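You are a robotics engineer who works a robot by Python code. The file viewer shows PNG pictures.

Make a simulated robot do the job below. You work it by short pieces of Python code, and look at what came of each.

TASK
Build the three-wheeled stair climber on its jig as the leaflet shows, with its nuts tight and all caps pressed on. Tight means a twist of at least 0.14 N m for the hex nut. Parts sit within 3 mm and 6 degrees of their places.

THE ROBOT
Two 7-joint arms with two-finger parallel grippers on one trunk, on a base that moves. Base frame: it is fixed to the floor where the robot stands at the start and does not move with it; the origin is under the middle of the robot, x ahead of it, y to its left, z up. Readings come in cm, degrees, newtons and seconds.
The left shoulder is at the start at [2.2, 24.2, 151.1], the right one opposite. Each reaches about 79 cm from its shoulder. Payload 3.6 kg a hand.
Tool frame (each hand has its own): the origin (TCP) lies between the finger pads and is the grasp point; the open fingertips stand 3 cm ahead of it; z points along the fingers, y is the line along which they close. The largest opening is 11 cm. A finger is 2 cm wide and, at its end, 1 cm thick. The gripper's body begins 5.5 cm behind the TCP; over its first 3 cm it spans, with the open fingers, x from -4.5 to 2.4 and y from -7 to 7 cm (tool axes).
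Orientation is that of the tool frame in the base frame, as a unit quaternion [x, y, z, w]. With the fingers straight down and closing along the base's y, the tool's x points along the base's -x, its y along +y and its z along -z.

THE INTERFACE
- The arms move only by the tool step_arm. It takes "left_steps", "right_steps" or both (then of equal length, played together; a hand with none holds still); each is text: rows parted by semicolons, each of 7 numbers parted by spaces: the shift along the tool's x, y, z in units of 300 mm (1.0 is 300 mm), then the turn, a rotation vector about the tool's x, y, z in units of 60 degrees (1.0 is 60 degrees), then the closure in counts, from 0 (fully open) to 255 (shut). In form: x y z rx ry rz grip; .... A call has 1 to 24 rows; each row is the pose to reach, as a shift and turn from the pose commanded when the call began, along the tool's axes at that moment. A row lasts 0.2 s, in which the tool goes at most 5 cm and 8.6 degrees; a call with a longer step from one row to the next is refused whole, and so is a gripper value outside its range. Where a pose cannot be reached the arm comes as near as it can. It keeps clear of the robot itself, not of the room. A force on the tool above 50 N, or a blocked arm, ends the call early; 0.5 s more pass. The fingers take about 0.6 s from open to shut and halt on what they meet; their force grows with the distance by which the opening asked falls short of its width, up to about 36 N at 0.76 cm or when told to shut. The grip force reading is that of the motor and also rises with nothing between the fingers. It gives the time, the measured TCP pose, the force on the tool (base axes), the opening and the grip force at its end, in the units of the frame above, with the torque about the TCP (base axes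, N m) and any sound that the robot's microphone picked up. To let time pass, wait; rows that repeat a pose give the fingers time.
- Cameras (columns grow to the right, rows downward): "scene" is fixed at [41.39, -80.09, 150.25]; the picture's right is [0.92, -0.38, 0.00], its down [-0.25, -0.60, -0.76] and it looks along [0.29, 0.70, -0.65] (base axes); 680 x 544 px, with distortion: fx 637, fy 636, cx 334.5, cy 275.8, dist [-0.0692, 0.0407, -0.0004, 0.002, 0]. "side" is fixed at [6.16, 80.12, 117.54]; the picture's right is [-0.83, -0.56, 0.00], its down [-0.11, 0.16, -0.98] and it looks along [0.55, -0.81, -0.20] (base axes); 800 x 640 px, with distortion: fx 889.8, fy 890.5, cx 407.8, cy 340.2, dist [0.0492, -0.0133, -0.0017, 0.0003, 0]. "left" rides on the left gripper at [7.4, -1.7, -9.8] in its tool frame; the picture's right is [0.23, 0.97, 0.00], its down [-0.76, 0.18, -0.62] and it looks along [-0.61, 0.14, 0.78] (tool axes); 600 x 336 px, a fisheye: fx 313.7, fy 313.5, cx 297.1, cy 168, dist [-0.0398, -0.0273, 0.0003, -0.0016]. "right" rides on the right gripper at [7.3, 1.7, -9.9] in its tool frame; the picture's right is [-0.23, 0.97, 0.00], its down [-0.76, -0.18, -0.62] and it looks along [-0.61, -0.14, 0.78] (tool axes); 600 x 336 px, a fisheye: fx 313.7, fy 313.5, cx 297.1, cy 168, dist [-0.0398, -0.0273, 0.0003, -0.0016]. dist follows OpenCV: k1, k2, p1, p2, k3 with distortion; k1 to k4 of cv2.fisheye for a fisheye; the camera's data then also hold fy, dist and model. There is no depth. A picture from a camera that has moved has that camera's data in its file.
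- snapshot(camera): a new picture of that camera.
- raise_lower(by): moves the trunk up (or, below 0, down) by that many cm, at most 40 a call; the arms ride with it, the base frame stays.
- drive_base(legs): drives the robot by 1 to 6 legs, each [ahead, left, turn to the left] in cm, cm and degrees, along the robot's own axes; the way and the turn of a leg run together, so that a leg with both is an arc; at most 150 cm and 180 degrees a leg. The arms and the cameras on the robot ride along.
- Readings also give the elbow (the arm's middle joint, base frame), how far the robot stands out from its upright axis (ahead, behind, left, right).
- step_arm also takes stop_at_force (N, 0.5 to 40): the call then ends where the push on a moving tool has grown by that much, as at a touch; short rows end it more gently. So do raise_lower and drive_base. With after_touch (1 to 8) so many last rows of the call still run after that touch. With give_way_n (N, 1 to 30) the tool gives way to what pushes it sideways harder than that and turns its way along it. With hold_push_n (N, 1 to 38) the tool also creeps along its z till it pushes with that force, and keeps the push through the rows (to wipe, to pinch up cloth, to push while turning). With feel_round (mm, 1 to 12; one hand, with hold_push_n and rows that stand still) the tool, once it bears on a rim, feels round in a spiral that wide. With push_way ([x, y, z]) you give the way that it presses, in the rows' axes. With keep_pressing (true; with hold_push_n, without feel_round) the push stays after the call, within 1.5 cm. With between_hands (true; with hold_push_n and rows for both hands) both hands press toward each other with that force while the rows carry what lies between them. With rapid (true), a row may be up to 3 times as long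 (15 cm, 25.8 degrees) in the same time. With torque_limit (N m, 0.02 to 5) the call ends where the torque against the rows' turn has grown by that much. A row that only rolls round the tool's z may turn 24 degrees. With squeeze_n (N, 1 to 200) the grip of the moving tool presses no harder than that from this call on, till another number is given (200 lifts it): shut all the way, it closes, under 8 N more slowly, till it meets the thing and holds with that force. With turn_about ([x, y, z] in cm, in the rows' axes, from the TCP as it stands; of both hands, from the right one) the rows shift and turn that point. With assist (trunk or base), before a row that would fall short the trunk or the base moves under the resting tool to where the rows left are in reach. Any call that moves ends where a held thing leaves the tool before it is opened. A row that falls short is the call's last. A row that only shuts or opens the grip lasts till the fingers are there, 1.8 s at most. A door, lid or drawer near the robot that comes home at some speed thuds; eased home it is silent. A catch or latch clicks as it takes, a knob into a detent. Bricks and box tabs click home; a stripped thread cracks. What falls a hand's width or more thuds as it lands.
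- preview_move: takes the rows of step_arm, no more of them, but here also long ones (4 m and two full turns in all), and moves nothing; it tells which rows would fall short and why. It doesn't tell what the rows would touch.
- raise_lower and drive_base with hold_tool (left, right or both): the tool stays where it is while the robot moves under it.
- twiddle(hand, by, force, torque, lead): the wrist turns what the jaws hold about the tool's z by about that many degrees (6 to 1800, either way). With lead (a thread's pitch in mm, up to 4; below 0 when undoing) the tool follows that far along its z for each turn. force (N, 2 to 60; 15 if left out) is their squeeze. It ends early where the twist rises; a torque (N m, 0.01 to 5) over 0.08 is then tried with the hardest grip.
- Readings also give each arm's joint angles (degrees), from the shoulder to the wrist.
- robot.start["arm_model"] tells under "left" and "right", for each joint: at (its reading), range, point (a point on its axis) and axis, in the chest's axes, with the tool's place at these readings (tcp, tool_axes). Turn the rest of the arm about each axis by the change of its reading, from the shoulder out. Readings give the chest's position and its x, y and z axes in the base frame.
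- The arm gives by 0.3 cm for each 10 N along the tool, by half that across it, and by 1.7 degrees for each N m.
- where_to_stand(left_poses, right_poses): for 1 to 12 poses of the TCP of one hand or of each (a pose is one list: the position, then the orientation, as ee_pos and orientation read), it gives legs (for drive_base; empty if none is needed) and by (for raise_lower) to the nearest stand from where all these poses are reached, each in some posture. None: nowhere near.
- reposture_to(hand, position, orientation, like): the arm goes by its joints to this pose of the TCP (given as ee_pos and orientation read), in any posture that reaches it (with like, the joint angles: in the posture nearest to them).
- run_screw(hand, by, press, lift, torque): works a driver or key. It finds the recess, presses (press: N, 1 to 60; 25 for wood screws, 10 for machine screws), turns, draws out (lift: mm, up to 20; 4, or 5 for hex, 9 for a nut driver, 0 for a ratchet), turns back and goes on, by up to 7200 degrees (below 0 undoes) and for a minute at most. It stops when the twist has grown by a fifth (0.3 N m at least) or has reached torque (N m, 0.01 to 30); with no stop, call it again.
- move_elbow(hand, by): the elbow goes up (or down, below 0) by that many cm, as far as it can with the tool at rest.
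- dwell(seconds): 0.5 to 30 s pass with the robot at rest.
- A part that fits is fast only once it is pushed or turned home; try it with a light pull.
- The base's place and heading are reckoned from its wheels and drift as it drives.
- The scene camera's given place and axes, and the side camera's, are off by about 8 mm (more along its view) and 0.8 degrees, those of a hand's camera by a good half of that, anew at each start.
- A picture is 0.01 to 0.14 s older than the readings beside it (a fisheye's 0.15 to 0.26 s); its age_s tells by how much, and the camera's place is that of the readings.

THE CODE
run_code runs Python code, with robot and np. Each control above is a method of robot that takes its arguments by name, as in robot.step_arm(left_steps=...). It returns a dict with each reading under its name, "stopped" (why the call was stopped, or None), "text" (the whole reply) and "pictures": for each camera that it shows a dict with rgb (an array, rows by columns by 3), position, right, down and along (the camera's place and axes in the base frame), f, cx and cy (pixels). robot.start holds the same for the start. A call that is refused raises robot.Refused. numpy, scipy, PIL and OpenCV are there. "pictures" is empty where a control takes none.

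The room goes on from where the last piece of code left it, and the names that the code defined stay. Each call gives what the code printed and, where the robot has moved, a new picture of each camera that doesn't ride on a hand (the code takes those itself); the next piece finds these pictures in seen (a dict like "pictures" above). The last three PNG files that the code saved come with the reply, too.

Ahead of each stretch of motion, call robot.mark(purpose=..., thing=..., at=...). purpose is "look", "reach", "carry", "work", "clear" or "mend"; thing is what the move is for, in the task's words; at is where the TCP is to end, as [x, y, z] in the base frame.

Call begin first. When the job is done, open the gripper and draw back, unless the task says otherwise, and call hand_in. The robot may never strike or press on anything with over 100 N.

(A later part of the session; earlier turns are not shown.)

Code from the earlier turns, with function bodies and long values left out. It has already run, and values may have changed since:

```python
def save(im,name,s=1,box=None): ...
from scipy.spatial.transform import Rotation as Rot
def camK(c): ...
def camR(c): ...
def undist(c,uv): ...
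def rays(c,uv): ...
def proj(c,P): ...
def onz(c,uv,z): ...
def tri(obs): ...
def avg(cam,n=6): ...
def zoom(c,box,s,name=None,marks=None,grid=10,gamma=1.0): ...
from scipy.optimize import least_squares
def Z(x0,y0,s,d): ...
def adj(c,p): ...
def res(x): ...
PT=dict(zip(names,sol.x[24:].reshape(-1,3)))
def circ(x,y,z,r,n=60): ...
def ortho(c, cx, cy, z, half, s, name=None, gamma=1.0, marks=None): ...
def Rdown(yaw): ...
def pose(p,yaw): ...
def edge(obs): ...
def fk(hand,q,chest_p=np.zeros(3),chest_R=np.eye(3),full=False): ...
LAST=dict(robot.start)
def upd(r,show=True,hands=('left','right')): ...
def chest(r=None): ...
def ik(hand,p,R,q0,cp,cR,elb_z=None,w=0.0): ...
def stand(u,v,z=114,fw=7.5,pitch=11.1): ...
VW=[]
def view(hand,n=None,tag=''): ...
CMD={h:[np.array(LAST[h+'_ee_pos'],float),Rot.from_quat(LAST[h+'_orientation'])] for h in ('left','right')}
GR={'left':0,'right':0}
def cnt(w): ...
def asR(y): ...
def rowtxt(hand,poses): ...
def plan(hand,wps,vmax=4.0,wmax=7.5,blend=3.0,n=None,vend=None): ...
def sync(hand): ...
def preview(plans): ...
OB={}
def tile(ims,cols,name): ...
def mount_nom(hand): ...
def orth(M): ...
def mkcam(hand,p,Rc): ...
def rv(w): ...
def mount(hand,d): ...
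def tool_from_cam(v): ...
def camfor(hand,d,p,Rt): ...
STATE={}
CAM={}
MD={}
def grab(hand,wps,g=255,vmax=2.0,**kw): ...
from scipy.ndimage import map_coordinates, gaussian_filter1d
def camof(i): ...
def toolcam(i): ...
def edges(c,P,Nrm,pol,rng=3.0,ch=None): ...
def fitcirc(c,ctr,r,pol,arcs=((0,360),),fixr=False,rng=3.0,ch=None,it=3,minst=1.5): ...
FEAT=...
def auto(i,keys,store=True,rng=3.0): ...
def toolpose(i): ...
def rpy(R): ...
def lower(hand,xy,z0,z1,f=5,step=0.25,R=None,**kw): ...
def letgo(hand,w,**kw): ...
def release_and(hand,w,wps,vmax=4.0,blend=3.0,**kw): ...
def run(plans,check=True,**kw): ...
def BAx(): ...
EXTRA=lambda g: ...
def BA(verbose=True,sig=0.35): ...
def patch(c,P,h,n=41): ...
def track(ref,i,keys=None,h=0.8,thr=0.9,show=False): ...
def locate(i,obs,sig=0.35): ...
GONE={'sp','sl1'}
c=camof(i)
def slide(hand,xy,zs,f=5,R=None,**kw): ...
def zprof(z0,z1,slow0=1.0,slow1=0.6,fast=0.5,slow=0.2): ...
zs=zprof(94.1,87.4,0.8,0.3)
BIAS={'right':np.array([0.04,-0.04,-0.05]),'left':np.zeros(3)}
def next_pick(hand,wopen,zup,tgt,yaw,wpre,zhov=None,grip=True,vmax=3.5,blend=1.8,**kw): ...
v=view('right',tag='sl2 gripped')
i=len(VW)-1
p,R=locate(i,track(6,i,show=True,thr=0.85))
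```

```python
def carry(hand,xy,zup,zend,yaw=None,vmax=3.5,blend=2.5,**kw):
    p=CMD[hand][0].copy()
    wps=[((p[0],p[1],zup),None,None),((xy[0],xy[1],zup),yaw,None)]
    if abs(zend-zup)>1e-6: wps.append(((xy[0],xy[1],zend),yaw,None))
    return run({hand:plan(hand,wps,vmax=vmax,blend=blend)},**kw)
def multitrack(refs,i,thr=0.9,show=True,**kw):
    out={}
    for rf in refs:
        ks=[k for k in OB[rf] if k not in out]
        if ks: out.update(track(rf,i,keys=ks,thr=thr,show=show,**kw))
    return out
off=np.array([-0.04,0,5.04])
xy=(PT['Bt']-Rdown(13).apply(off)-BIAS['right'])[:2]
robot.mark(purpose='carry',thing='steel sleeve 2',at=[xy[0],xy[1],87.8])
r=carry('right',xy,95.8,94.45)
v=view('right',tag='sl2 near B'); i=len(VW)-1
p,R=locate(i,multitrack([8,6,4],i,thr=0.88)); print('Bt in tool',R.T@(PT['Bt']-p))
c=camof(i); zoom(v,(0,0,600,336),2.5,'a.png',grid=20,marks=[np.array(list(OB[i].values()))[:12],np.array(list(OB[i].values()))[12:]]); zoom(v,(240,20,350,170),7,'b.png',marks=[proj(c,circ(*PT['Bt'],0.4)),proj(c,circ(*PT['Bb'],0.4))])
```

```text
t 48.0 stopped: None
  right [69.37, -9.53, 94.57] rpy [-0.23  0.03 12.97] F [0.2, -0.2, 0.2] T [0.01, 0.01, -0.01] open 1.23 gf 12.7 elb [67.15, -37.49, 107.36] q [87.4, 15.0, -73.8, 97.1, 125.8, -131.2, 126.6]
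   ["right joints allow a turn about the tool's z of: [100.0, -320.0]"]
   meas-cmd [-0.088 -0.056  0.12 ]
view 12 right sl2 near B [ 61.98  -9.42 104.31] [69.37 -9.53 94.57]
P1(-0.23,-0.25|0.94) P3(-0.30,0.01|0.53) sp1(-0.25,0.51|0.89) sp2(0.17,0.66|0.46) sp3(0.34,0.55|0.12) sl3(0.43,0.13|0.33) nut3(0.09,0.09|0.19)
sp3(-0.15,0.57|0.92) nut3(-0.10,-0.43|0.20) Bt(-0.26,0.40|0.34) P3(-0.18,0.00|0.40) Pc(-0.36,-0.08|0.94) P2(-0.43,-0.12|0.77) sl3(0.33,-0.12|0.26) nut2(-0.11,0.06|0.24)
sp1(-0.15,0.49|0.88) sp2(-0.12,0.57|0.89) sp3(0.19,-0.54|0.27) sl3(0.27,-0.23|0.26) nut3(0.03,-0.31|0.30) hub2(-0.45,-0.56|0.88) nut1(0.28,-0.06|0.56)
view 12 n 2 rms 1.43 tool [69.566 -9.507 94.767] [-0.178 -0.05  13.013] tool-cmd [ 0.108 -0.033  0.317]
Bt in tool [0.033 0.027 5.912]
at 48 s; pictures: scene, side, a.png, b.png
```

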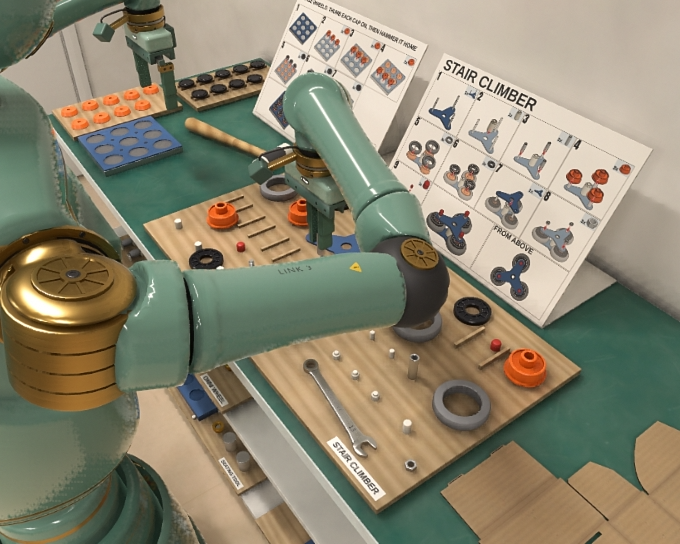

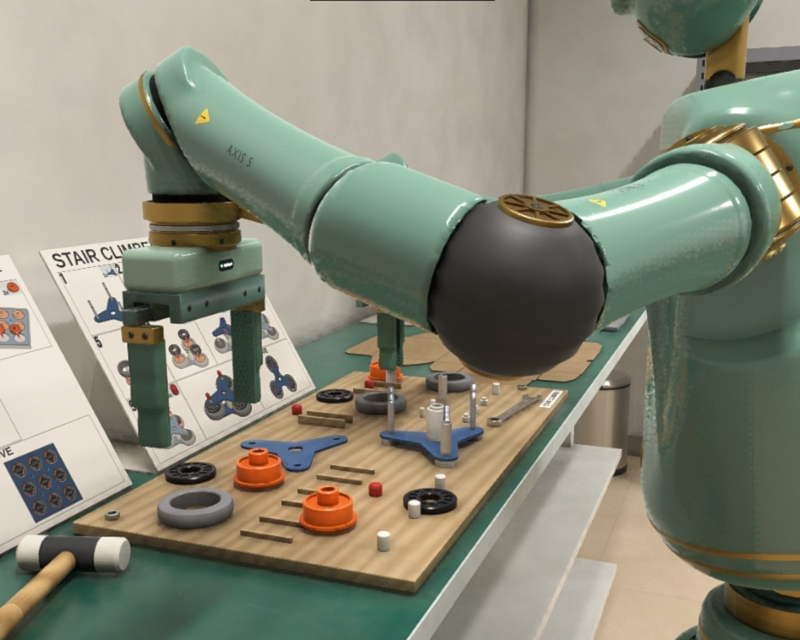

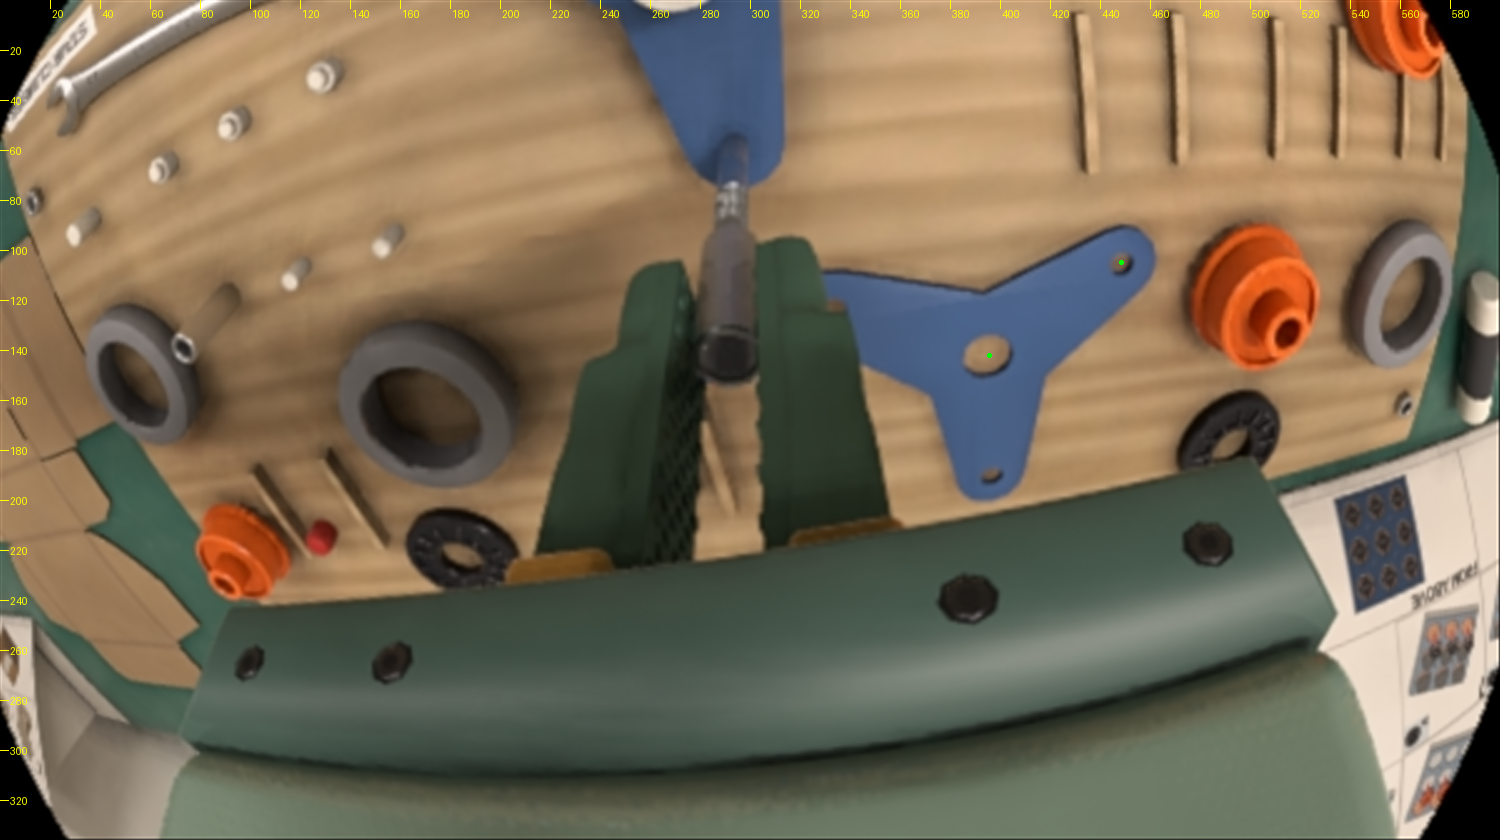

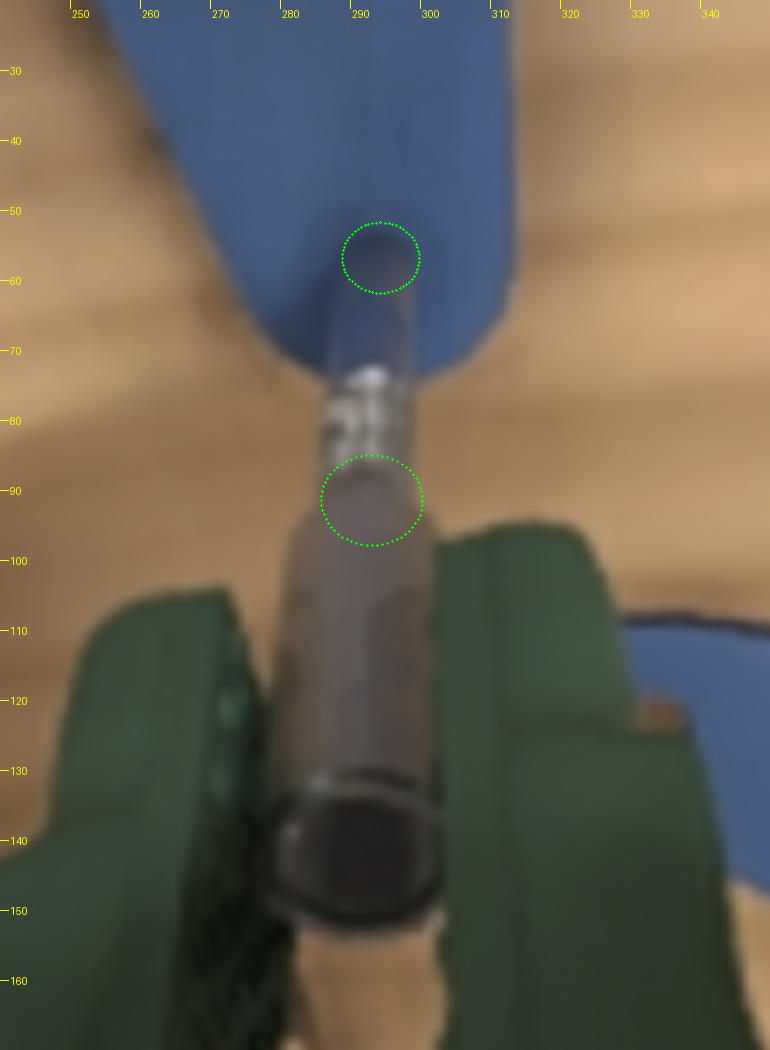

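```python
OB[12]=Z(0,0,2.5,dict(sp1=(320,77),sp2=(230,126),sp3=(159,171),nut3=(34,201),sl3=(184,349),hub3=(225,583),P1=(1121,263),Pc=(987,355),P2=(991,475),hub2=(1288,334),nut1=(1405,405)))
p,R=locate(12,OB[12]); ims=auto(12,['hub2','sl3','hub3'],rng=2)
c=camof(12)
FEAT.update(P1=(.45,0),P2=(.45,0),P3=(.45,0),Pc=(.98,0))
for k in ('P1','P2','Pc'):
    u=proj(c,PT[k])[0]; ims.append(zoom(c,(u[0]-15,u[1]-15,u[0]+15,u[1]+15),10,marks=[proj(c,circ(*PT[k],FEAT[k][0],30))]))
for k in ('sp1','sp2','sp3'):
    u=proj(c,PT[k])[0]; ims.append(zoom(c,(u[0]-15,u[1]-15,u[0]+15,u[1]+15),10,marks=[proj(c,circ(*PT[k],0.33,30))]))
tile(ims,5,'a.png')
BA()
for i in sorted(OB):
    if VW[i]['hand']=='right': print(i,'fit-cam',STATE[('v',i)],'fit-read',toolpose(i)[0]-VW[i]['tcp'])
p,R=toolpose(12); print(p,rpy(R),'Bt',PT['Bt'],'in tool',R.T@(PT['Bt']-p))
c=camof(12); zoom(c,(240,20,350,170),7,'b.png',marks=[proj(c,circ(*PT['Bt'],0.4)),proj(c,circ(*PT['Bb'],0.4))],gamma=0.7)
```

```text
view 12 n 11 rms 1.11 tool [69.463 -9.517 95.079] [-0.393  0.053 13.134] tool-cmd [ 0.005 -0.043  0.629]
hub2 d [0.08  0.003] r 0.662 res 0.10 n 60 [514.964 133.306]
sl3 d [ 0.056 -0.089] r 0.390 res 0.13 n 60 [ 73.335 139.182]
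hub3 d [ 0.216 -0.167] r 0.616 res 0.20 n 60 [ 89.724 234.066]
mL [-0.271 -0.2   -0.644 -0.004 -0.381 -0.281] +- [0.06  0.041 0.087 0.113 0.19  0.096]
mR [-0.109  0.153 -0.047  0.188 -0.47  -0.332] +- [0.049 0.024 0.091 0.064 0.093 0.074]
fin [0.984 3.004 0.099] +- [0.011 0.049 0.024]
scene 0.61/2.0 | side 0.85/3.3 | right 0.79/2.4 | left 0.95/2.2 | 0 0.86/2.4 | 2 0.71/1.9 | 1 0.83/2.1 | 3 0.87/1.8 | 4 1.21/3.0 | 6 0.73/1.6 | 8 1.68/8.2 | 9 0.92/3.2 | 11 0.50/1.2 | 12 0.88/2.9 | fleft 0.78/1.2 | fright 0.71/1.3 | geo 0.39/0.9 | 
0 fit-cam [ 0.062 -0.04  -0.087 -0.002 -0.081 -0.041] fit-read [ 0.069 -0.006 -0.125]
2 fit-cam [ 0.008  0.015 -0.023 -0.024  0.062  0.004] fit-read [ 0.148  0.077 -0.048]
3 fit-cam [-0.053  0.013 -0.034 -0.025  0.013 -0.13 ] fit-read [ 0.055  0.036 -0.183]
4 fit-cam [-0.083  0.053 -0.035  0.221 -0.119  0.106] fit-read [ 0.07  -0.063 -0.027]
6 fit-cam [-0.025 -0.037 -0.088  0.048  0.062  0.024] fit-read [ 0.06   0.055 -0.119]
8 fit-cam [-0.019  0.003  0.135 -0.101  0.003  0.021] fit-read [ 0.118  0.044 -0.022]
9 fit-cam [ 0.033  0.043  0.123 -0.015 -0.002  0.075] fit-read [ 0.099  0.119 -0.073]
11 fit-cam [ 0.024  0.009 -0.041  0.052 -0.016 -0.123] fit-read [ 0.122  0.142 -0.093]
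12 fit-cam [-0.023 -0.03   0.563 -0.131  0.044  0.096] fit-read [ 0.1   -0.001  0.449]
[69.47  -9.531 95.019] [-0.31   0.069 13.133] Bt [69.517 -9.51  88.826] in tool [-0.058  0.043  6.193]
at 48 s; pictures: a.png, b.png
```

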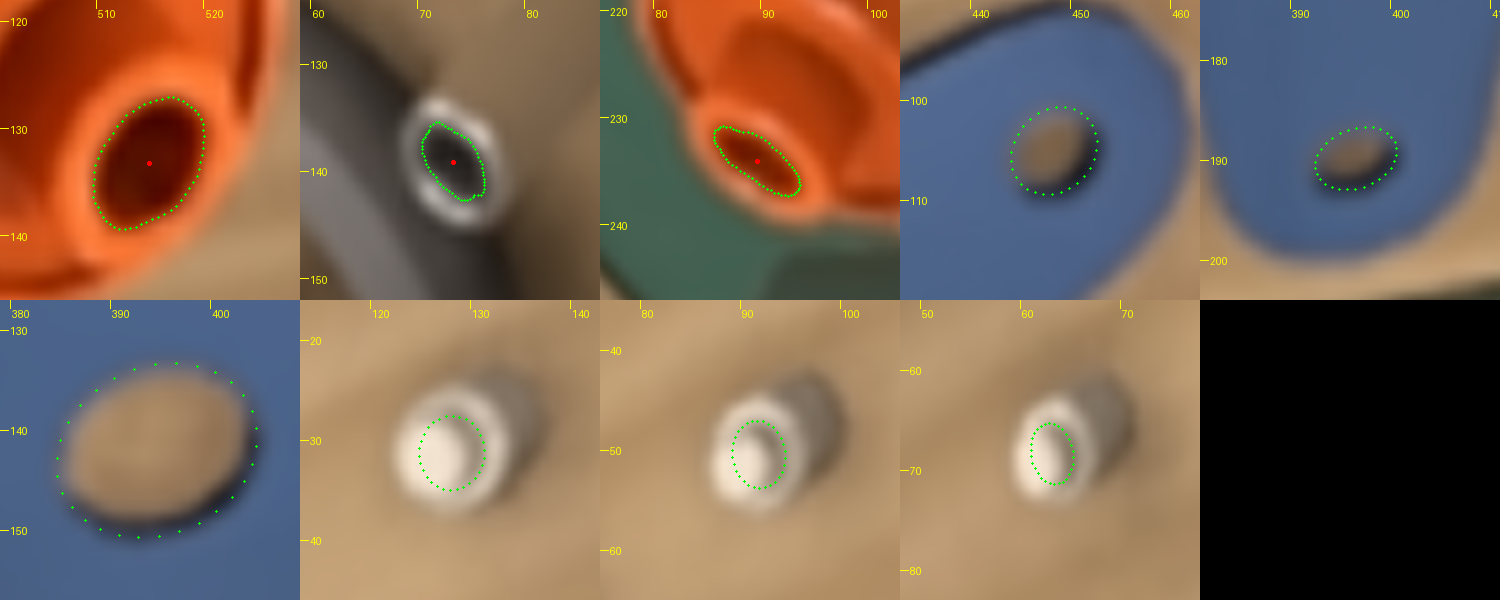

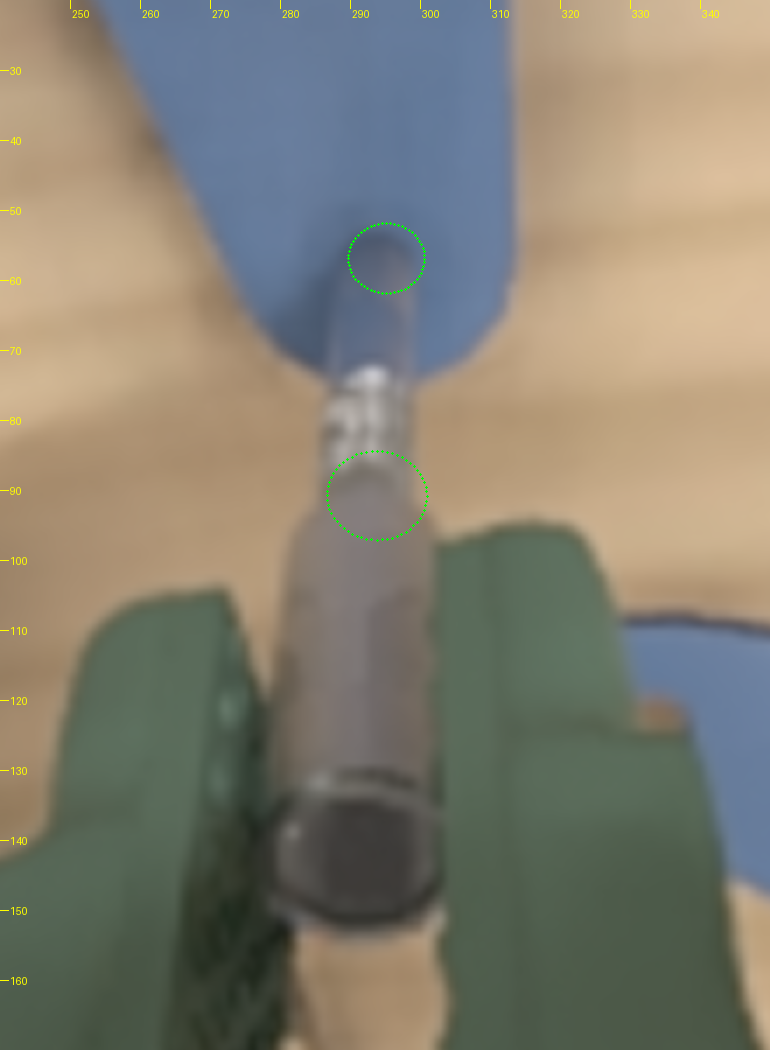

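```python
a=robot.snapshot(camera='right')['pictures']['right']; print(a['position'],a['age_s'])
v2=avg('right',24); print('diff to earlier',np.abs(v2['rgb']-VW[12]['rgb']).mean())
def fixed(cn,n=4):
    c=dict(CAM[cn]); c['rgb']=avg(cn,n)['rgb']; return c
s_=fixed('side'); sc_=fixed('scene')
def fingers(p,R,op): return np.array([p+R@np.array([sx,sy*op/2,3]) for sx in(-1,1) for sy in(-1,1)]+[p+R@np.array([sx,sy*(op/2+1),3]) for sx in(-1,1) for sy in(-1,1)])
p0,R0=tool_from_cam(VW[12])
mk=lambda c:[(proj(c,fingers(p0,R0,1.4)),(255,0,0)),(proj(c,circ(*(p0+R0@[-.04,0,5.04]),0.62,20)),(255,0,0)),proj(c,circ(*PT['Bt'],.4,20))]
tile([zoom(s_,(360,330,420,420),10,marks=mk(s_)),zoom(sc_,(290,200,350,290),10,marks=mk(sc_))],2,'a.png')
zoom(v2,(240,20,350,170),7,'b.png',gamma=0.7)
```

```text
[ 61.98  -9.42 104.31] 0.216
diff to earlier 0.24268800981040567
at 48 s; pictures: a.png, b.png
```

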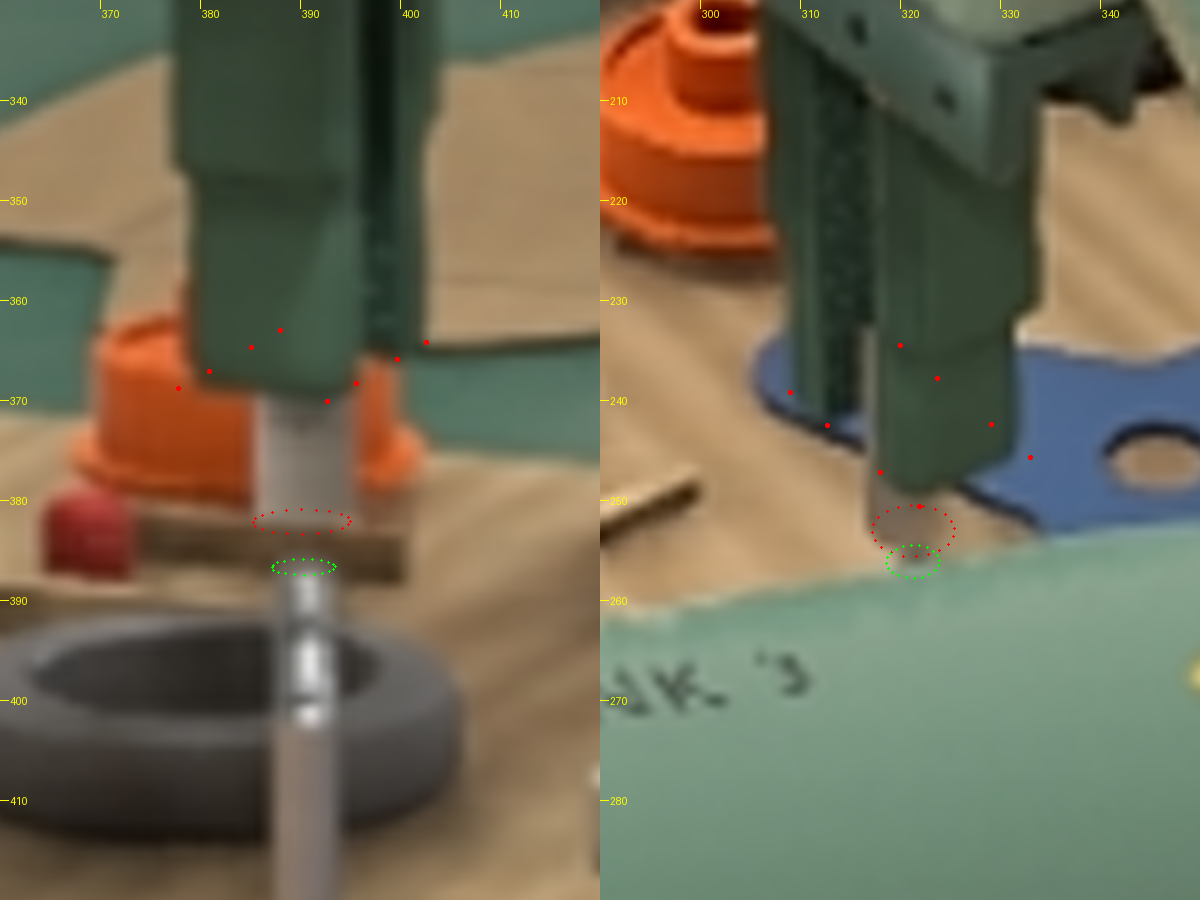

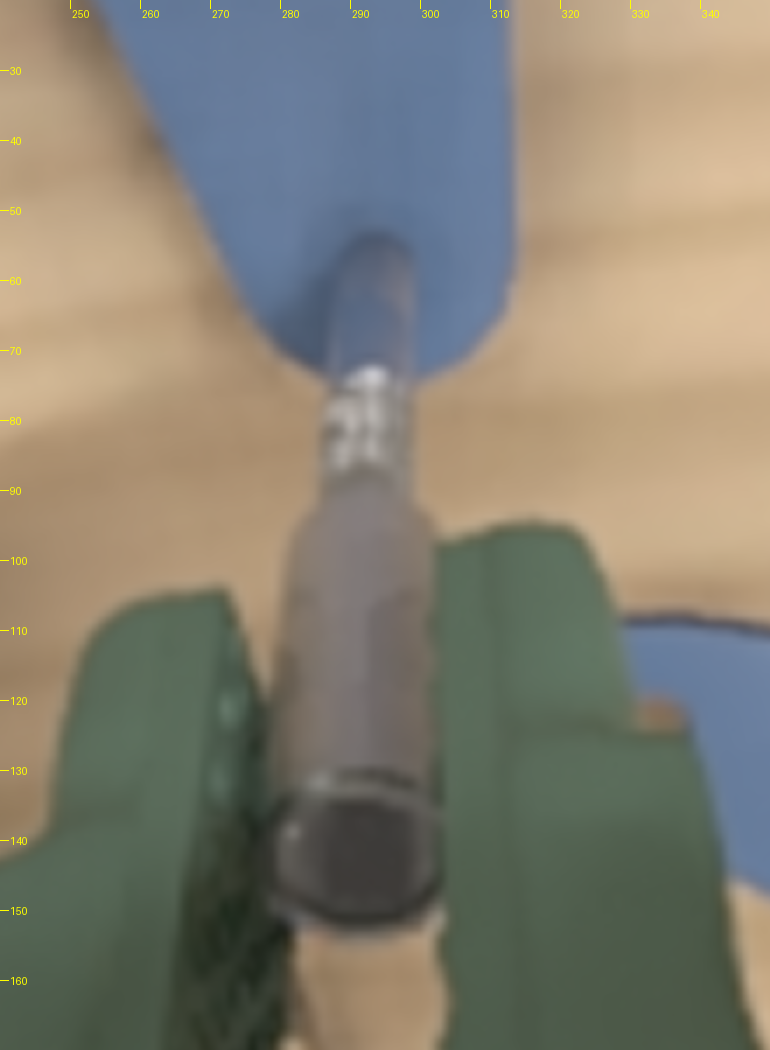

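```python
r=upd(robot.dwell(seconds=0.5),hands=('right',))
v=view('right',tag='sl2 near B settled'); i=len(VW)-1
print('diff to earlier',np.abs(v['rgb']-VW[12]['rgb']).mean())
o=track(12,i,show=True); p,R=locate(i,o); print('Bt in tool',R.T@(PT['Bt']-p))
c=camof(i); zoom(c,(240,20,350,170),7,'b.png',marks=[proj(c,circ(*PT['Bt'],0.4)),proj(c,circ(*PT['Bb'],0.4))],gamma=0.7)
```

```text
t 48.5 stopped: None
  right [69.36, -9.54, 94.59] rpy [-0.13 -0.1  13.1 ] F [-0.1, 0.7, -0.1] T [-0.02, -0.02, -0.02] open 1.23 gf 12.6 elb [67.15, -37.49, 107.36] q [87.4, 15.0, -73.7, 97.2, 125.8, -131.1, 126.5]
view 13 right sl2 near B settled [ 61.96  -9.45 104.33] [69.36 -9.54 94.59]
diff to earlier 6.894548335537919
sp1(-0.01,0.05|0.97) sp2(0.02,0.08|0.98) sp3(0.03,0.17|0.98) nut3(-0.00,0.40|0.95) sl3(0.02,0.04|0.98) hub3(0.04,0.02|0.98) P1(0.03,-0.06|0.97) Pc(-0.02,0.03|0.96) P2(0.04,-0.07|0.98) hub2(0.08,-0.07|0.99) nut1(0.03,-0.09|0.98)
view 13 n 11 rms 1.00 tool [69.436 -9.512 94.554] [-0.145  0.02  13.12 ] tool-cmd [-0.022 -0.038  0.104]
Bt in tool [-0.08  -0.003  5.729]
at 48 s; pictures: scene, side, b.png
```

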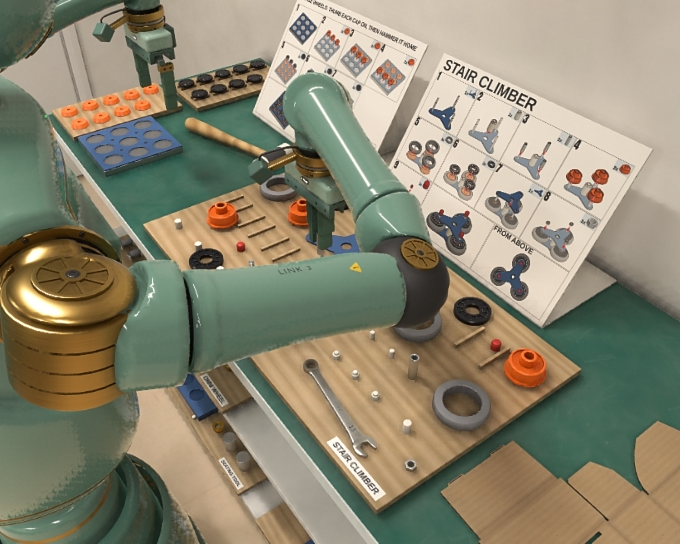

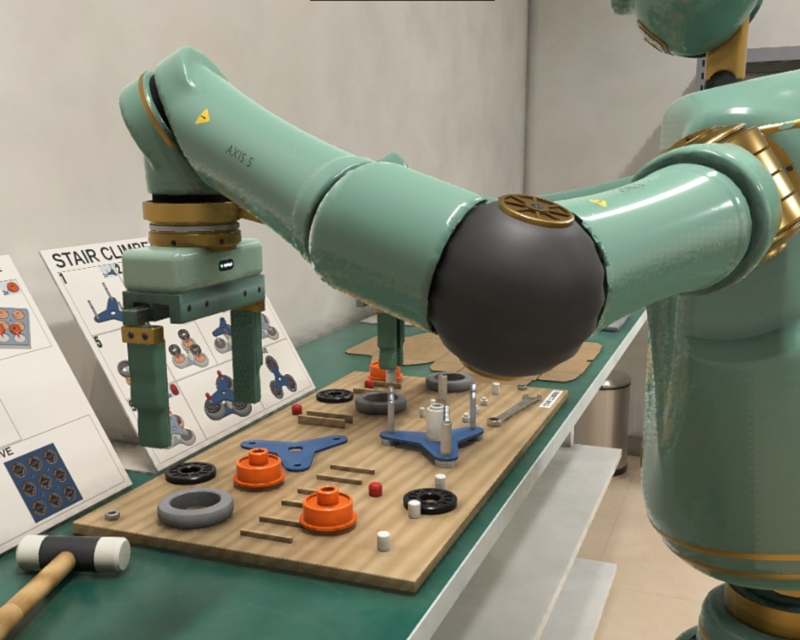

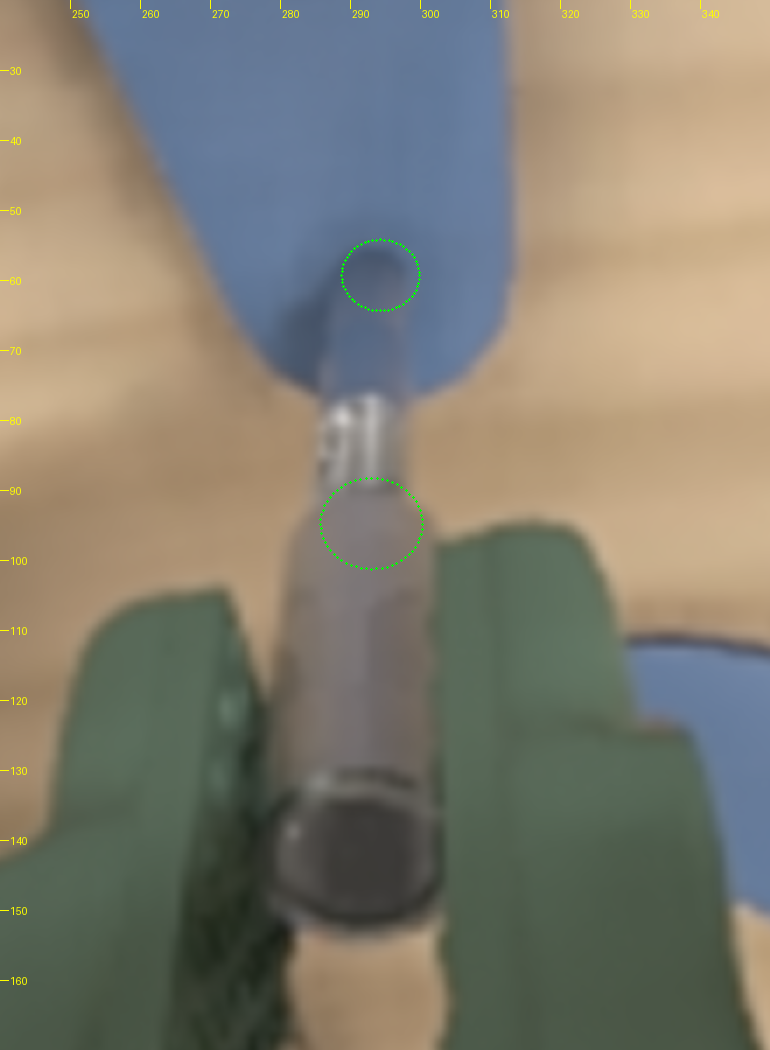

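```python
OB.pop(12); STATE.pop(('v',12))
OB[13]['Bb']=np.array([293.1,60.3])
for k in('sp1','sp2','sp3','nut3'): OB[13].pop(k)
c=camof(8); print({k:np.round(proj(c,PT[k])[0]-OB[8][k],1).tolist() for k in OB[8]})
OB[8].pop('l2',None); OB[9].pop('l2',None)
BA()
p,R=toolpose(13); b=R.T@(PT['Bt']-p); print('Bt',PT['Bt'],b)
d=Rdown(13).apply([-0.07,-0.075,0]); xy=CMD['right'][0][:2]+d[:2]; print(xy)
zs=zprof(94.45,87.55,1.2,0.3)
r=slide('right',xy,zs,f=6)
```

```text
{'peg3': [0.0, -0.1], 'peg2': [-0.0, -0.1], 'peg1': [-0.1, -0.0], 'hub1': [0.1, -0.1], 'P1': [0.0, -0.2], 'P3': [-0.0, -0.1], 'spT': [0.0, 0.1], 'Ct': [0.3, 0.5], 'sp1': [0.1, 0.7], 'sp2': [-0.3, 1.0], 'sp3': [-0.1, 0.5], 'sl2': [-0.3, 0.2], 'sl3': [-0.1, -0.4], 'nut3': [-0.3, -0.1], 'l2': [0.5, -2.9], 'l1': [0.1, -0.8], 'Ab': [0.0, -0.1]}
mL [-0.27  -0.198 -0.647  0.005 -0.38  -0.282] +- [0.06  0.041 0.087 0.113 0.19  0.096]
mR [-0.106  0.151 -0.049  0.173 -0.482 -0.317] +- [0.049 0.024 0.091 0.061 0.093 0.075]
fin [0.983 3.004 0.099] +- [0.01  0.049 0.024]
scene 0.58/2.0 | side 0.80/3.0 | right 0.80/2.4 | left 0.93/2.1 | 0 0.87/2.6 | 2 0.70/1.7 | 1 0.84/2.2 | 3 0.81/1.7 | 4 1.22/2.7 | 6 0.82/2.5 | 8 0.94/2.9 | 9 0.96/3.2 | 11 0.61/1.5 | 13 0.84/1.9 | fleft 0.79/1.3 | fright 0.69/1.3 | geo 0.39/1.0 | 
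Bt [69.528 -9.538 88.836] [-0.095 -0.064  5.685]
[69.543 -9.531]
t 52.7 stopped: None
  right [69.56, -9.63, 87.71] rpy [-0.23  0.03 12.97] F [0.7, 0.2, 1.1] T [-0.01, -0.05, 0.01] open 1.21 gf 12.5 elb [65.69, -37.9, 101.86] q [77.1, 14.7, -73.0, 95.7, 113.0, -127.8, 120.7]
   ["right joints allow a turn about the tool's z of: [60.0, -310.0]"]
   meas-cmd [ 0.017 -0.099  0.16 ]
at 53 s; pictures: scene, side
```

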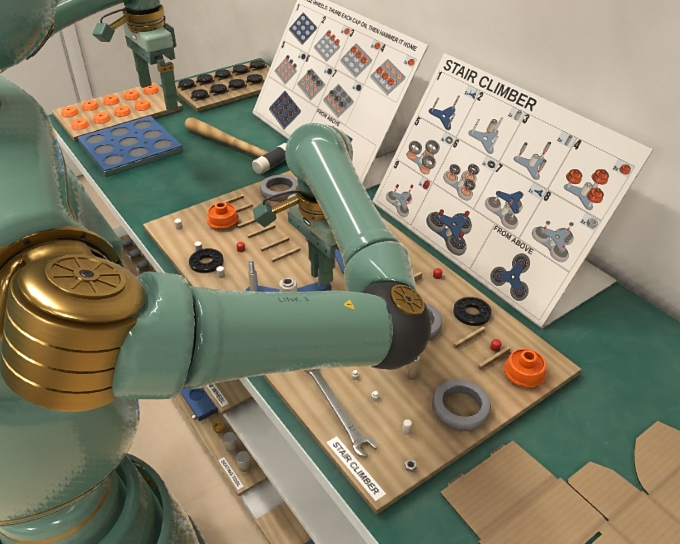

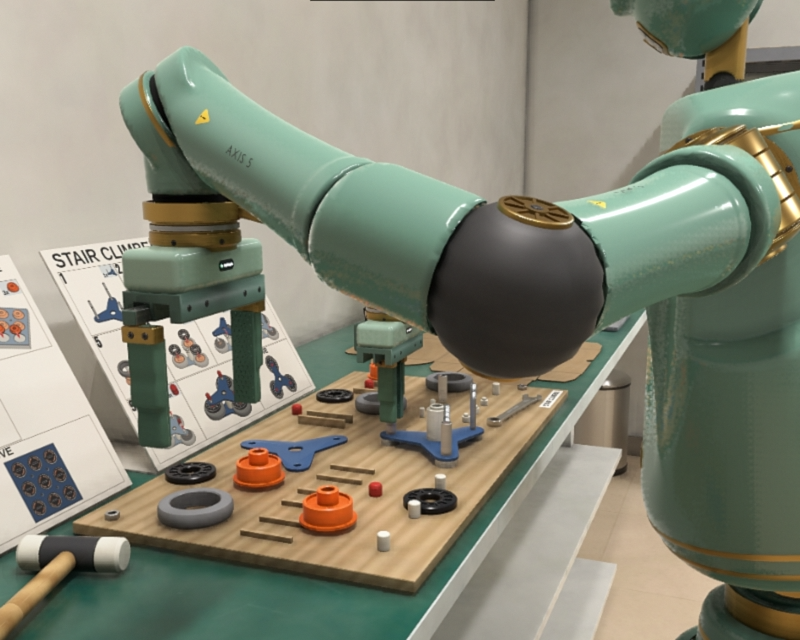

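```python
def settle(ps):
    a,b=ps[-2],ps[-1]
    mid=(b[0]+(a[0]-b[0])*0.15,b[1]*Rot.from_rotvec((b[1].inv()*a[1]).as_rotvec()*0.15),b[2])
    return (ps[:-1]+[mid,b,b])
def carry(hand,xy,zup,zend,yaw=None,vmax=3.5,blend=2.5,**kw):
    p=CMD[hand][0].copy()
    wps=[((p[0],p[1],zup),None,None),((xy[0],xy[1],zup),yaw,None)]
    if abs(zend-zup)>1e-6: wps.append(((xy[0],xy[1],zend),yaw,None))
    ps=plan(hand,wps,vmax=vmax,blend=blend)
    if len(ps)>22: ps=plan(hand,wps,vmax=vmax,blend=blend,n=22)
    return run({hand:settle(ps)},**kw)
BIAS['right']=np.array([0.02,-0.03,0.03])
robot.mark(purpose='reach',thing='steel sleeve 3',at=[74.65,-30.35,86.3])
r=next_pick('right',2.6,93.8,(*PT['sl3'][:2],86.35),13,3.0,vmax=3.0,squeeze_n=15)
v=view('right',tag='sl3 gripped'); i=len(VW)-1; GONE.add('sl3')
p,R=locate(i,multitrack([11,6],i,thr=0.88,show=False)); zt=p[2]-PT['sl3'][2]; zb=zt+4.0
print('sleeve by map',R.T@(PT['sl3']-p))
tc=toolcam(i); f=fitcirc(tc,(0,0,zb),0.61,0,arcs=((-45,70),),fixr=True,minst=0.5); print('foot',f['p'],f['res'])
zoom(tc,(250,70,340,170),6,'a.png',marks=[f['E'],proj(tc,circ(f['p'][0],f['p'][1],zt,0.61,30))],gamma=0.7)
assert 1.1<LAST['right_opening']<1.35
off=f['p'].copy(); off[1]=0
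xy=(PT['Ct']-Rdown(13).apply(off)-BIAS['right'])[:2]
robot.mark(purpose='carry',thing='steel sleeve 3',at=[xy[0],xy[1],87.8])
r=carry('right',xy,95.8,88.84+zb+0.6)
v=view('right',tag='sl3 near C'); i=len(VW)-1
p,R=locate(i,multitrack([9,8,13,4],i,thr=0.9,show=False)); print('Ct in tool',R.T@(PT['Ct']-p))
c=camof(i); zoom(v,(0,0,600,336),2.5,'c.png',grid=20,marks=list(OB[i].values())); zoom(v,(240,20,350,170),7,'b.png',marks=[proj(c,circ(*PT['Ct'],0.4)),proj(c,circ(*PT['Cb'],0.4))],gamma=0.7)
```

```text
t 57.7 stopped: None
  right [74.59, -30.57, 86.49] rpy [-0.01 -0.11 13.1 ] F [0.2, 1.7, 1.2] T [0.05, 0.0, -0.01] open 1.21 gf 12.2 elb [60.34, -55.64, 101.48] q [64.7, 47.3, -58.3, 109.2, 112.3, -125.1, 97.0]
   ["right joints allow a turn about the tool's z of: [80.0, -280.0]"]
   meas-cmd [-0.024 -0.234  0.17 ]
view 14 right sl3 gripped [ 67.   -30.44  96.31] [ 74.59 -30.57  86.49]
view 14 n 2 rms 0.24 tool [ 74.563 -30.471  86.5  ] [ 0.069  0.007 13.028] tool-cmd [-0.051 -0.135  0.18 ]
sleeve by map [-0.093  0.085  1.138]
foot [-0.063  0.003  5.138] 0.1107159716457175
t 60.5 stopped: None
  right [61.6, -16.87, 94.7] rpy [-0.13 -0.1  13.1 ] F [0.1, 0.6, 0.6] T [0.0, -0.01, 0.02] open 1.21 gf 13.1 elb [67.24, -44.54, 107.95] q [88.5, 27.9, -77.1, 124.0, 129.9, -127.6, 139.6]
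   ["right joints allow a turn about the tool's z of: [100.0, -330.0]"]
   meas-cmd [-0.008 -0.068  0.122]
view 15 right sl3 near C [ 54.17 -16.73 104.42] [ 61.6  -16.87  94.7 ]
view 15 n 10 rms 1.08 tool [ 61.707 -16.74   94.625] [-0.214 -0.06  13.035] tool-cmd [0.098 0.062 0.048]
Ct in tool [ 0.04  -0.05   5.812]
at 61 s; pictures: scene, side, a.png, c.png, b.png
```

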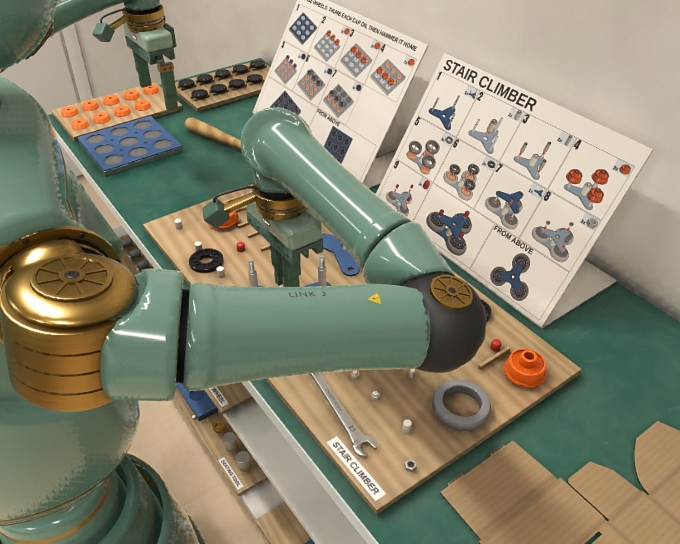

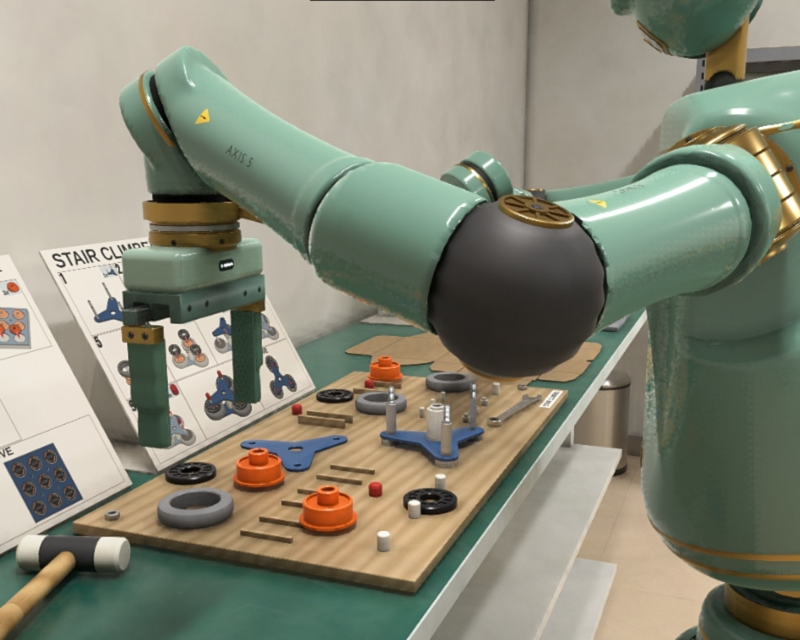

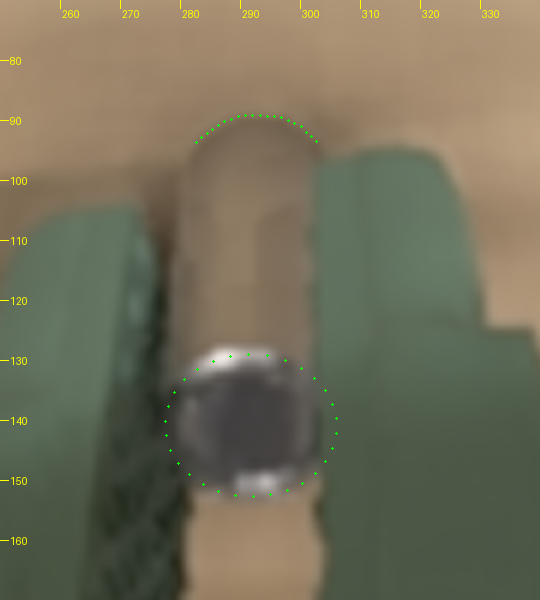

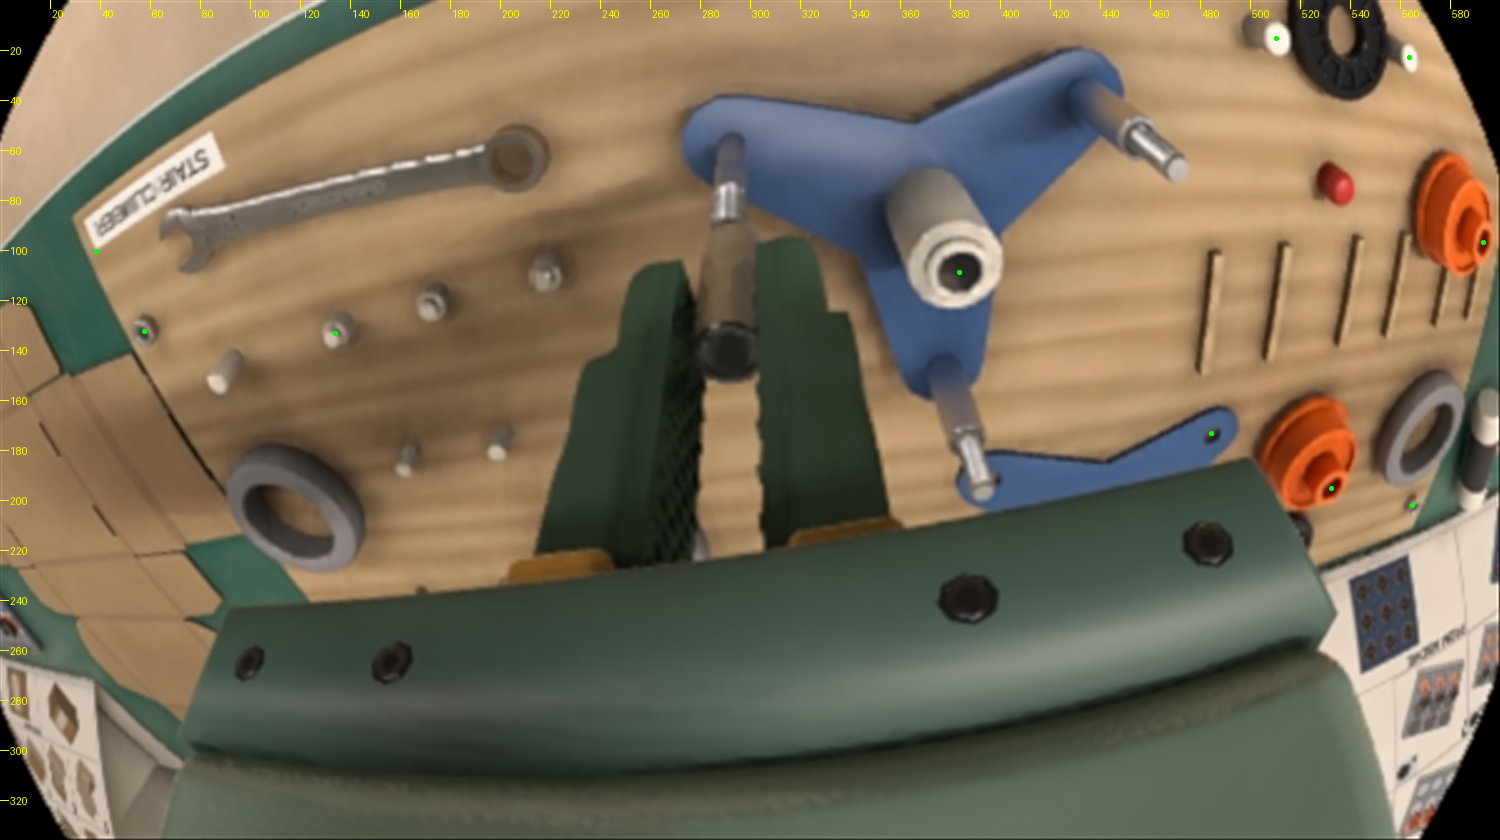

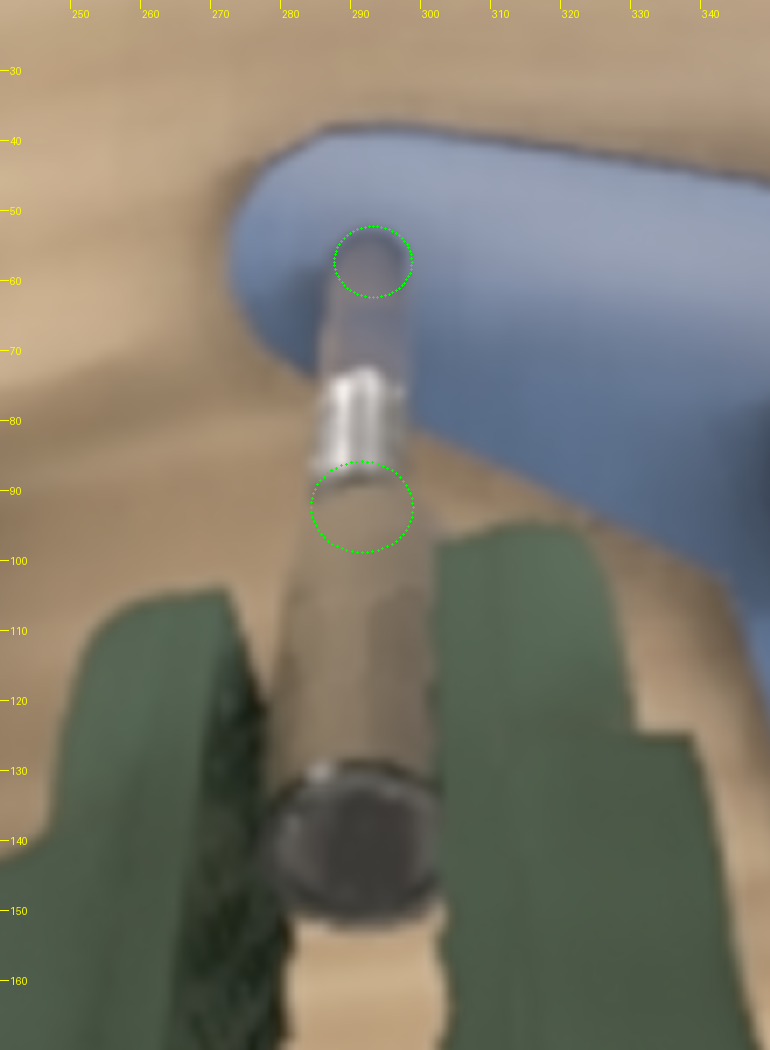

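```python
OB[15].update(Z(0,0,2.5,dict(At=(1178,169),Bt=(982,492)))); OB[15]['Cb']=np.array([292.7,57.6]); OB[15].pop('sp3',None)
d=Rdown(13).apply([0.07,-0.085,0]); xy=CMD['right'][0][:2]+d[:2]; print(xy)
z0=CMD['right'][0][2]
r=slide('right',xy,zprof(z0,87.6,1.2,0.3),f=6)
```

```text
[ 61.559 -16.901]
t 64.8 stopped: None
  right [61.58, -17.02, 87.79] rpy [-0.01 -0.11 12.97] F [3.0, 1.7, 1.7] T [0.01, -0.05, 0.0] open 1.21 gf 12.5 elb [64.9, -45.38, 101.76] q [75.7, 28.2, -77.3, 122.9, 116.4, -127.6, 135.5]
   ["right joints allow a turn about the tool's z of: [40.0, -320.0]"]
   meas-cmd [ 0.021 -0.119  0.19 ]
at 65 s; pictures: scene, side
```

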